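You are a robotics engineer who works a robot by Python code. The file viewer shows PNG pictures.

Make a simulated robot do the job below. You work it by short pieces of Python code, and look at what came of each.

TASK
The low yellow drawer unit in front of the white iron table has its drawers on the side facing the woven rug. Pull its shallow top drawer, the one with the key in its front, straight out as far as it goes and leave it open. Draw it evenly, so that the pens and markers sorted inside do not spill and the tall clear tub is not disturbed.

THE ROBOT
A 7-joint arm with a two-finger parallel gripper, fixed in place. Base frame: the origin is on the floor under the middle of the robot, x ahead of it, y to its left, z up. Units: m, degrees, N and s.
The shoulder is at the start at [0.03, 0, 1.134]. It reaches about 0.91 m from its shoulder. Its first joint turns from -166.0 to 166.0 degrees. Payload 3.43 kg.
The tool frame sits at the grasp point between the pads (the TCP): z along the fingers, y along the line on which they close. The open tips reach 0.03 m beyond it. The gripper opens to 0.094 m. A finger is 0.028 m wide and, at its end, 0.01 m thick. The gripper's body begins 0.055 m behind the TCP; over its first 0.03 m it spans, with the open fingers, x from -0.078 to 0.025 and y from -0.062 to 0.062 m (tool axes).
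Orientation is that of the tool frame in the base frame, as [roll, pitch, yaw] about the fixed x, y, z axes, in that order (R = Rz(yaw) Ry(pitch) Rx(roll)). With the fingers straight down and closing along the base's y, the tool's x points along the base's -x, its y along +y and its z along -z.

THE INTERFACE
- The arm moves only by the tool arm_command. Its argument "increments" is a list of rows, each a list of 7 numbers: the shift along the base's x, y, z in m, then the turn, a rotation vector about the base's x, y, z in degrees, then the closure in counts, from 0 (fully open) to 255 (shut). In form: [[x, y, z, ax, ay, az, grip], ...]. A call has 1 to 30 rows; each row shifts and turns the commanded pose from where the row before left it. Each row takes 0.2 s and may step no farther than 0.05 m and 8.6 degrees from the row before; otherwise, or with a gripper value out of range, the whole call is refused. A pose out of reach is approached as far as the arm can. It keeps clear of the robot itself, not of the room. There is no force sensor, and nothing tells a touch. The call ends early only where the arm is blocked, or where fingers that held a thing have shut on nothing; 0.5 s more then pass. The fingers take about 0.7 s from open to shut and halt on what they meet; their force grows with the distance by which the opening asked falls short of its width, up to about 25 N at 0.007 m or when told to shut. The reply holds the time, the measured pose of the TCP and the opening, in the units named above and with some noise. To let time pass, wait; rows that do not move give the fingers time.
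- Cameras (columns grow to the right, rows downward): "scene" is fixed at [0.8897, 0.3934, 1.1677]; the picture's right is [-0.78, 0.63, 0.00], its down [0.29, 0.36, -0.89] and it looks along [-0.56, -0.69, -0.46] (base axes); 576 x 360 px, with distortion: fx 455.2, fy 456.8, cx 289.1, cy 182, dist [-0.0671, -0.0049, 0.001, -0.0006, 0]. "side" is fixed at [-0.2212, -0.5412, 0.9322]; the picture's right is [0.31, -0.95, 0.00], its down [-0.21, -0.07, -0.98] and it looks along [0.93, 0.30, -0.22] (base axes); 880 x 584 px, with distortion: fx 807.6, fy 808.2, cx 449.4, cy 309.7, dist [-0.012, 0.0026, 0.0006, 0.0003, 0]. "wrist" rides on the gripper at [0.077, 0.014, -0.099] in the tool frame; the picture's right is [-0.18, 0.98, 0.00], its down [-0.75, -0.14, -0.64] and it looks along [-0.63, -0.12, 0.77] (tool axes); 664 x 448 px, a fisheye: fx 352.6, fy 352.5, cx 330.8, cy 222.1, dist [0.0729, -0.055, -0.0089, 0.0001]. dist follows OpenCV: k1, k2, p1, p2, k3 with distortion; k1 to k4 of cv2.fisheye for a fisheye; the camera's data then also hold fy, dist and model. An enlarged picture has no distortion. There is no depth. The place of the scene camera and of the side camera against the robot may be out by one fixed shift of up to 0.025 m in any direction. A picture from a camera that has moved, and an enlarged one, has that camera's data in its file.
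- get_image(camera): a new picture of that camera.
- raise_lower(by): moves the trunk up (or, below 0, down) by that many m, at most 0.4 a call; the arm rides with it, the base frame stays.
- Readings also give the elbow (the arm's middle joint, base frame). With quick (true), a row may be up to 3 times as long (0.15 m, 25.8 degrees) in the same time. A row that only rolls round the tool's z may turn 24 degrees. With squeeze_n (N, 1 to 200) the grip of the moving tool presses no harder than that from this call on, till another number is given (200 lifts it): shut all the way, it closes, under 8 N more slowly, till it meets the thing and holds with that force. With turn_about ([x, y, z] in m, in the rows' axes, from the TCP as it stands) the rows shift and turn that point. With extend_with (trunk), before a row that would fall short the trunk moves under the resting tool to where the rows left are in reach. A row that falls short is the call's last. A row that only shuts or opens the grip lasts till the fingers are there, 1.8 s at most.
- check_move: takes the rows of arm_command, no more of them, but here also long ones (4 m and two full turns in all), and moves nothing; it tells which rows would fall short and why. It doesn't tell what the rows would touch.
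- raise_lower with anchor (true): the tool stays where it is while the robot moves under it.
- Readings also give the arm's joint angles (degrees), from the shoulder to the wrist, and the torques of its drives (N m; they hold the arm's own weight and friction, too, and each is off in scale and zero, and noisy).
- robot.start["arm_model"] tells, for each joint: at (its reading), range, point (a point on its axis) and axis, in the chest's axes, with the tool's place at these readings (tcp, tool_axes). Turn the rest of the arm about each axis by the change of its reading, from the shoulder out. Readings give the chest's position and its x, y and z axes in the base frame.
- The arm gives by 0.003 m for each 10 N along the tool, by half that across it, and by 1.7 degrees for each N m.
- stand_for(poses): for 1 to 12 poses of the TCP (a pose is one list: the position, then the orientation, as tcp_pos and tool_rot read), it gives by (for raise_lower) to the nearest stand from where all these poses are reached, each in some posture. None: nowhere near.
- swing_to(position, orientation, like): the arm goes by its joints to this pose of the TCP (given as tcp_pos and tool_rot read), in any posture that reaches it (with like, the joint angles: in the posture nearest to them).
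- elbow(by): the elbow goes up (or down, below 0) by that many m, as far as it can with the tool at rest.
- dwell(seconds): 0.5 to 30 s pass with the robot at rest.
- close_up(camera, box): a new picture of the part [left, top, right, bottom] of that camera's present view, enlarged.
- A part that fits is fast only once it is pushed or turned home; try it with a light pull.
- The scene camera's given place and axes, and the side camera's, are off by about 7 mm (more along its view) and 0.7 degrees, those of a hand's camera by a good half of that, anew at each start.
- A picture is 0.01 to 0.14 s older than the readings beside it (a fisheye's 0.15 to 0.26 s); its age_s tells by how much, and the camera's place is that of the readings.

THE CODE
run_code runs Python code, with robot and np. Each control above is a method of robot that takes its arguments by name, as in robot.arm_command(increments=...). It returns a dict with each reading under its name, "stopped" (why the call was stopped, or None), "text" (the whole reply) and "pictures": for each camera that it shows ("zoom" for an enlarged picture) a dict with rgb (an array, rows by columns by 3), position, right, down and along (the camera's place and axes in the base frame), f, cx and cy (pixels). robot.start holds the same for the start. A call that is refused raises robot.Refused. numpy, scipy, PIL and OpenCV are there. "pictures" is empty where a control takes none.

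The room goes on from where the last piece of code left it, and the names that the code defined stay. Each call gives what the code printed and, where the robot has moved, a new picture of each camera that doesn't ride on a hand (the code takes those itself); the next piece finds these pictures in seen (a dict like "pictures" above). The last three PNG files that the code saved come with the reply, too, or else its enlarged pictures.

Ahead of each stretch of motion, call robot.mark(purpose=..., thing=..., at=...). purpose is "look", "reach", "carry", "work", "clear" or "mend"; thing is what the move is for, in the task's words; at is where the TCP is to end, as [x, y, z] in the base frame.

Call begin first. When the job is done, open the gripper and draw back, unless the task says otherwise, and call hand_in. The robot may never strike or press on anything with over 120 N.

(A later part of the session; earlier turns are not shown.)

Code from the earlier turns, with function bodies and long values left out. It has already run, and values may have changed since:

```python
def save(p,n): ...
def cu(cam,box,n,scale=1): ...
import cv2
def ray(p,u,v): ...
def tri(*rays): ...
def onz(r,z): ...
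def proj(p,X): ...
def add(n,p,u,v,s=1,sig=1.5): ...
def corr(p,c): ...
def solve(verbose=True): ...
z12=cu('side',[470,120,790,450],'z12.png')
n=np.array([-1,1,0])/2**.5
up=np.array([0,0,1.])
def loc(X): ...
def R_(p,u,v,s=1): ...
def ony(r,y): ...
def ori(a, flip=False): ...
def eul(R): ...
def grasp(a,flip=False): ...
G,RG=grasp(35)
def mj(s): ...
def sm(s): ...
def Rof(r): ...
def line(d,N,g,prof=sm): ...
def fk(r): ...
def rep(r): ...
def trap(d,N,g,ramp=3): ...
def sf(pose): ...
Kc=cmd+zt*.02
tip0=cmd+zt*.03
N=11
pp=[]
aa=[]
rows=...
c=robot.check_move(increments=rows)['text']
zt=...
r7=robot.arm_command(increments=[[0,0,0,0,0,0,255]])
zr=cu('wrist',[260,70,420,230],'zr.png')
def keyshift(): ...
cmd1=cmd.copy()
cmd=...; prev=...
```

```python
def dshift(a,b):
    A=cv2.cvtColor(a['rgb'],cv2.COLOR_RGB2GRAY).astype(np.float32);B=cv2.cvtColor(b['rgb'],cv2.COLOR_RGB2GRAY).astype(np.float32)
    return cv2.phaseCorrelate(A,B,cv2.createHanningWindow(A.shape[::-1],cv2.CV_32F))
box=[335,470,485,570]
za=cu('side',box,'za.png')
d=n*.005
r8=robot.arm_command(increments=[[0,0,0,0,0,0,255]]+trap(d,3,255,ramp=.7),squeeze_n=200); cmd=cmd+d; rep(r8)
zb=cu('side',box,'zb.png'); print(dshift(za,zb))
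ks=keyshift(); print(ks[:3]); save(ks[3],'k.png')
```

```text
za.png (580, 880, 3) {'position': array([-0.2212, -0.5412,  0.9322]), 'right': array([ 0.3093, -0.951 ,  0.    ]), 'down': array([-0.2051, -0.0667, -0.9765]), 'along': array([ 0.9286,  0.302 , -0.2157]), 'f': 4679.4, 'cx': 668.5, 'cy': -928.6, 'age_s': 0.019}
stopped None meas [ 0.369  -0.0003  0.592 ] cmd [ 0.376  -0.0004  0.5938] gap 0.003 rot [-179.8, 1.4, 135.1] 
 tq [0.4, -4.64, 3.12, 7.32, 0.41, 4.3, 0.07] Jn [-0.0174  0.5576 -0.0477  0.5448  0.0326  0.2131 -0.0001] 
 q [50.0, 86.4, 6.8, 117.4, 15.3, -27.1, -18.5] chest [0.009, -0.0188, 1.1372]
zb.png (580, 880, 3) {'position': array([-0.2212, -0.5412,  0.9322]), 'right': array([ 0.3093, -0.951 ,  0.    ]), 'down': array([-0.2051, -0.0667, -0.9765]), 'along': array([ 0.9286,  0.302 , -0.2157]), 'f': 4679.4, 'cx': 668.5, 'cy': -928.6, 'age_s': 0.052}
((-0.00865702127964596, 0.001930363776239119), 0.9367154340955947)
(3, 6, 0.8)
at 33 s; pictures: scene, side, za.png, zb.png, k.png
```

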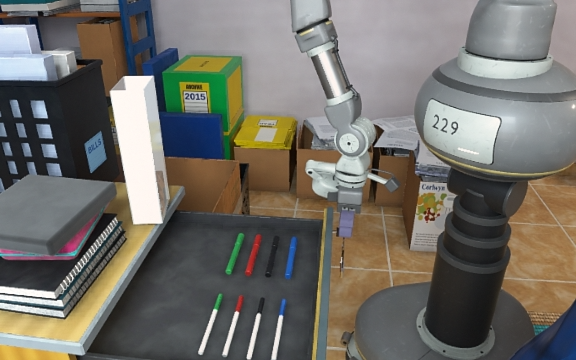

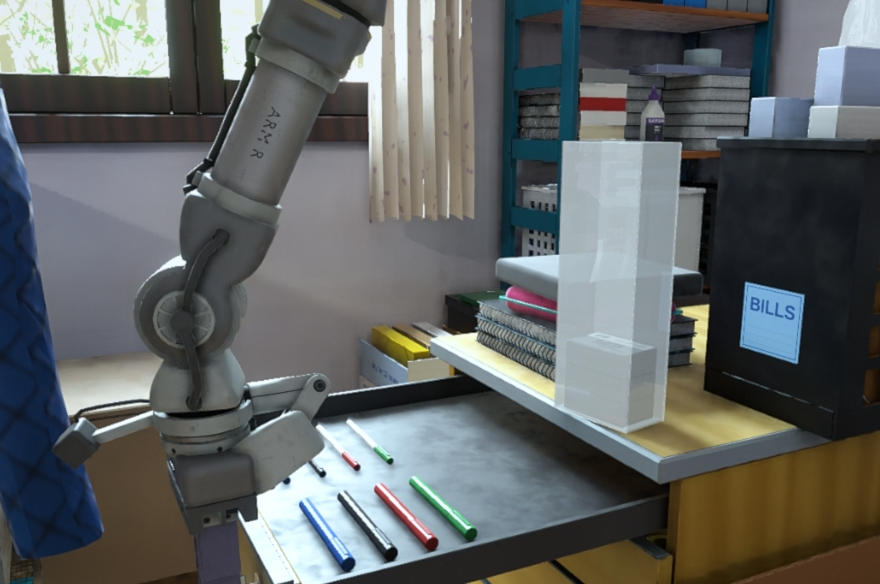

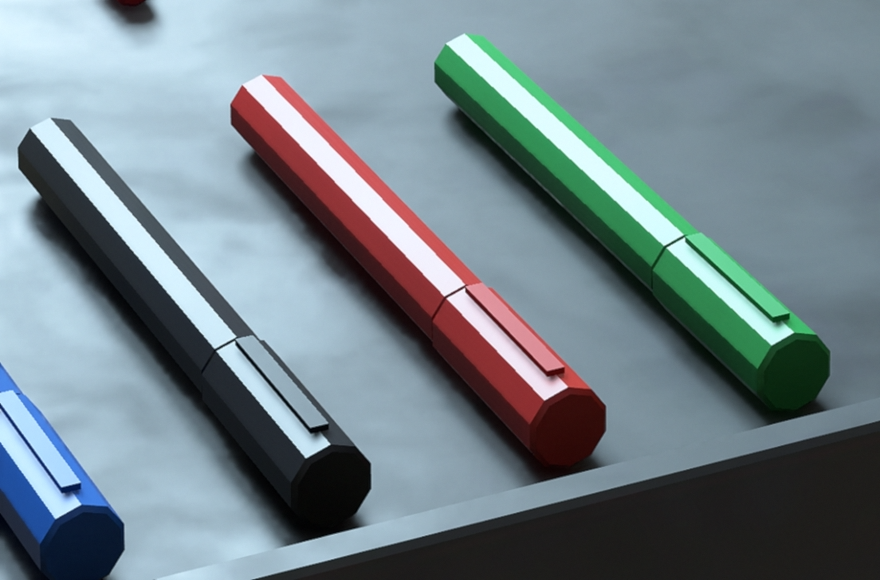

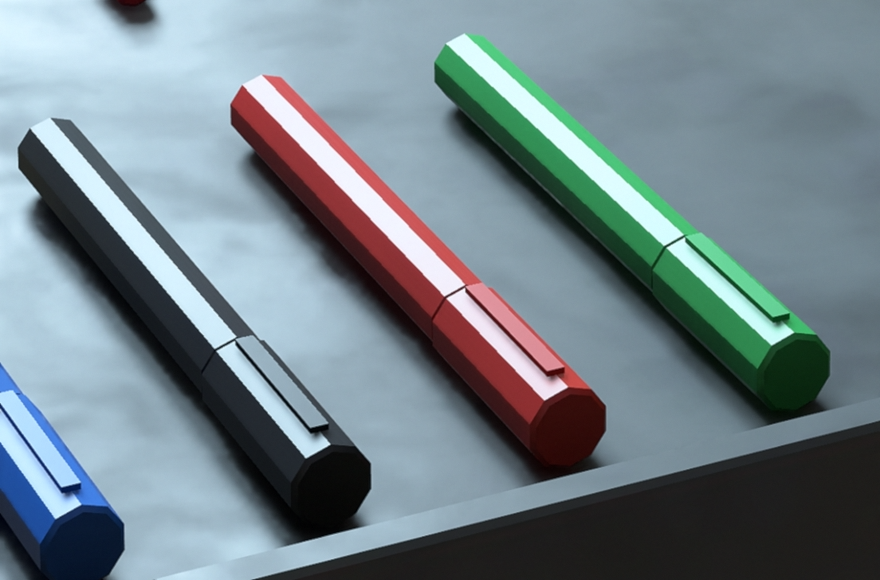

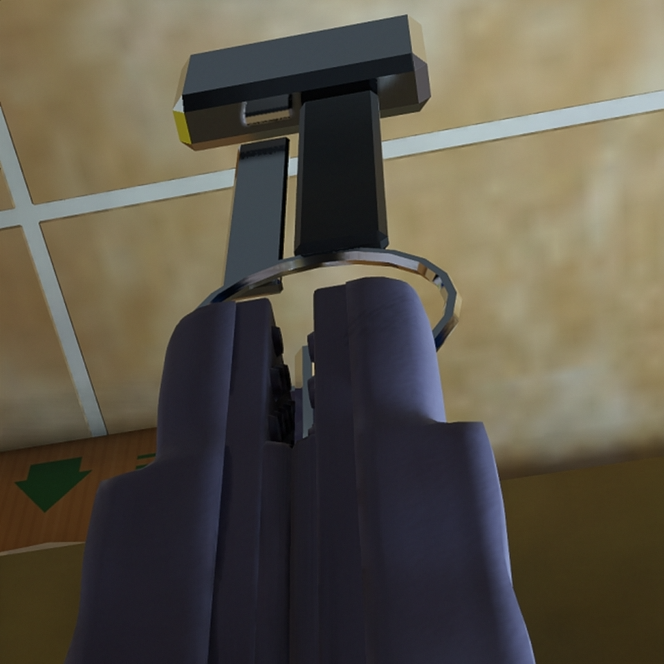

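```python
rows=line(-n*.005,2,255)+[[0,0,0,0,0,0,180]]
N=8
pp=[up*.14*sm(i/N)-n*.04*sm(i/N)**3 for i in range(N+1)]
rows+=[[float(v) for v in pp[i+1]-pp[i]]+[0,0,0,int(max(0,180-45*(i+1)))] for i in range(N)]
c=robot.check_move(increments=rows)['text']; print(c)
if 'fall short' not in c:
    end=cmd-n*.005+pp[-1]
    robot.mark(purpose='clear',thing='shallow top drawer of the yellow drawer unit',at=end.tolist())
    r9=robot.arm_command(increments=rows); cmd=end; rep(r9)
    zc=cu('side',box,'zc.png'); print('drawer shift px',dshift(zb,zc))
    zd=cu('side',[470,120,790,450],'zd.png')
    print('tub shift px',dshift({'rgb':z12['rgb'][20:480,290:550]},{'rgb':zd['rgb'][20:480,290:550]}))
    ze=cu('scene',[60,150,396,360],'ze.png',2)
```

```text
every row is in reach
stopped None meas [ 0.3327 -0.0006  0.7328] cmd [ 0.331  -0.0004  0.7338] gap 0.0942 rot [180.0, 0.0, 135.1] 
 tq [-0.21, -12.6, 0.96, -0.51, 0.14, 0.13, 0.16] Jn [-0.0193  0.4182  0.001   0.5609  0.0166  0.2128 -0.0001] 
 q [46.3, 61.2, 4.9, 130.2, 20.4, -13.2, -19.0] chest [0.01, -0.0168, 1.1354]
zc.png (580, 880, 3) {'position': array([-0.2212, -0.5412,  0.9322]), 'right': array([ 0.3093, -0.951 ,  0.    ]), 'down': array([-0.2051, -0.0667, -0.9765]), 'along': array([ 0.9286,  0.302 , -0.2157]), 'f': 4679.4, 'cx': 668.5, 'cy': -928.6, 'age_s': 0.032}
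drawer shift px ((-0.003446056446136936, -0.0011869792282368508), 0.9372688444349501)
zd.png (580, 880, 3) {'position': array([-0.2212, -0.5412,  0.9322]), 'right': array([ 0.3093, -0.951 ,  0.    ]), 'down': array([-0.2051, -0.0667, -0.9765]), 'along': array([ 0.9286,  0.302 , -0.2157]), 'f': 1417.6, 'cx': 122.1, 'cy': 333.8, 'age_s': 0.032}
tub shift px ((-0.0011167416297439559, 0.02075495643737213), 0.8622598097059462)
ze.png (358, 576, 3) {'position': array([0.8897, 0.3934, 1.1677]), 'right': array([-0.7776,  0.6287,  0.    ]), 'down': array([ 0.2915,  0.3605, -0.886 ]), 'along': array([-0.5571, -0.689 , -0.4636]), 'f': 759.0, 'cx': 393.9, 'cy': 54.2, 'age_s': 0.019}
at 36 s; pictures: scene, side, zc.png, zd.png, ze.png
```

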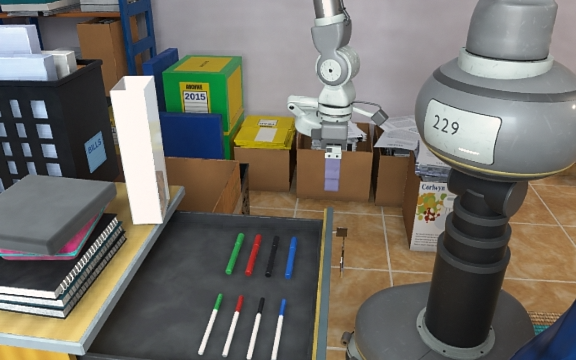

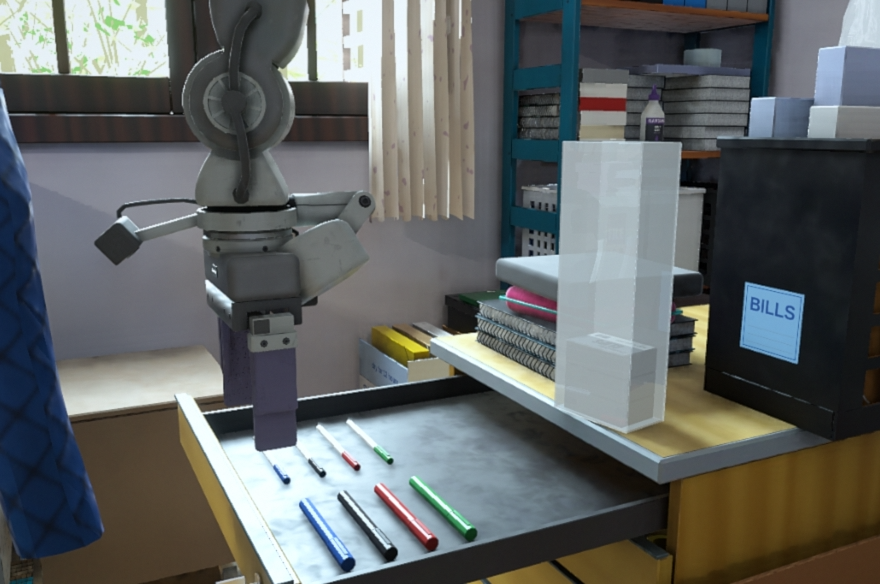

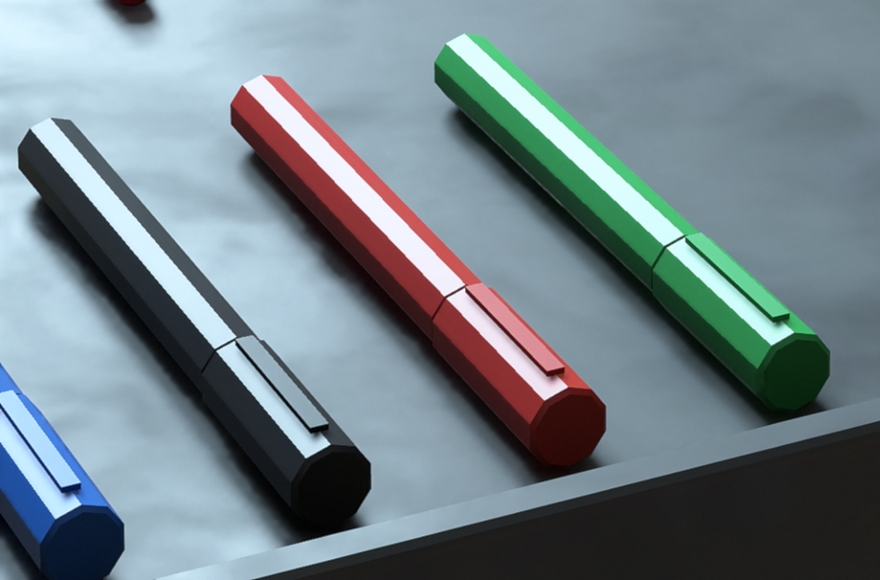

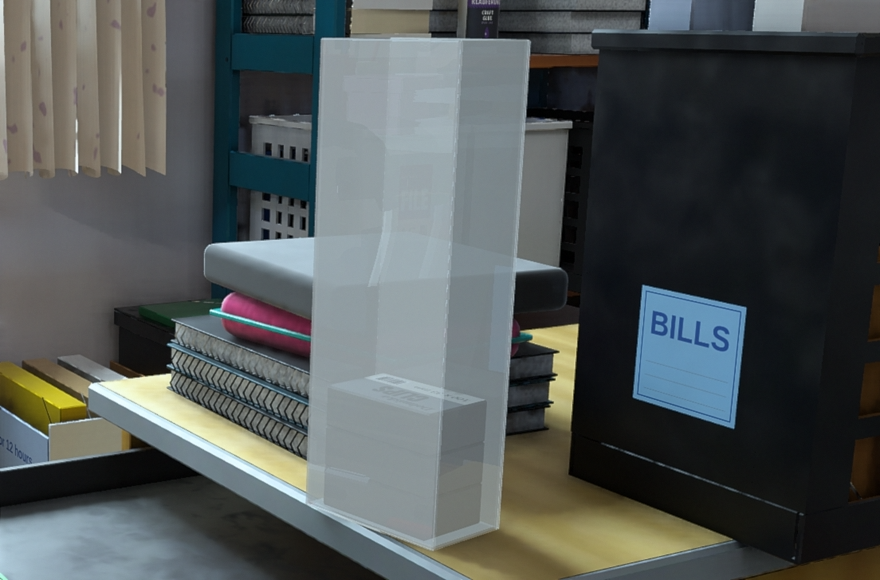

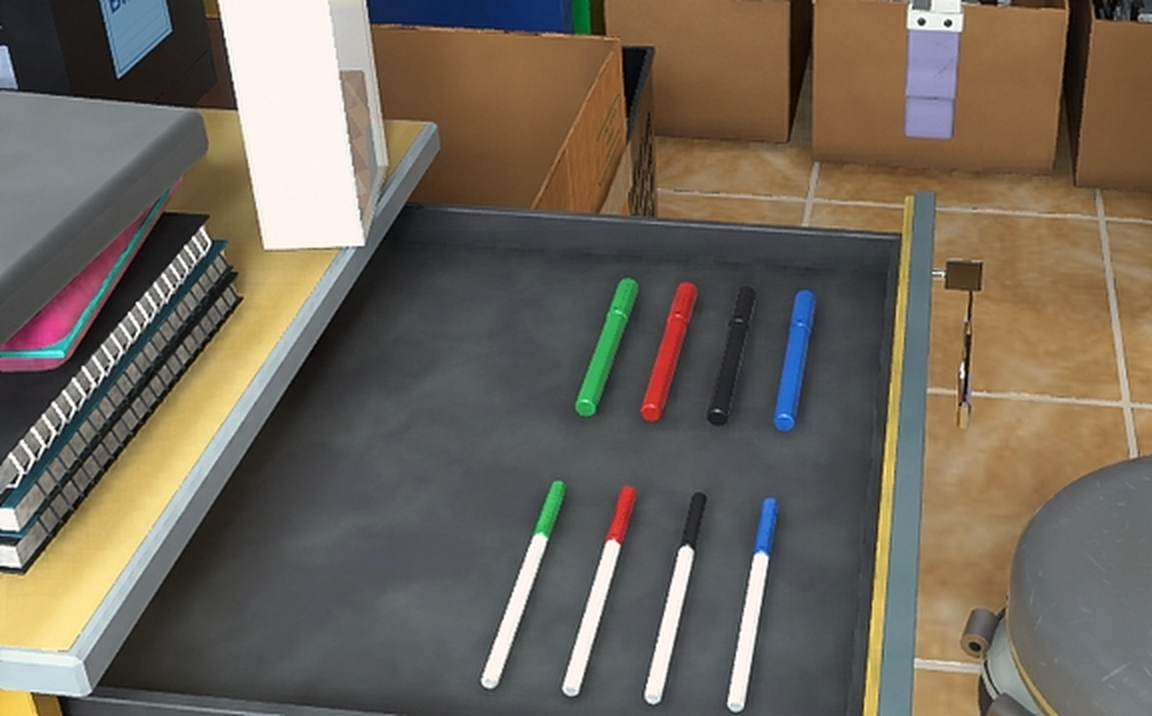

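Request:
hand_in()

```text
Handed in.
```

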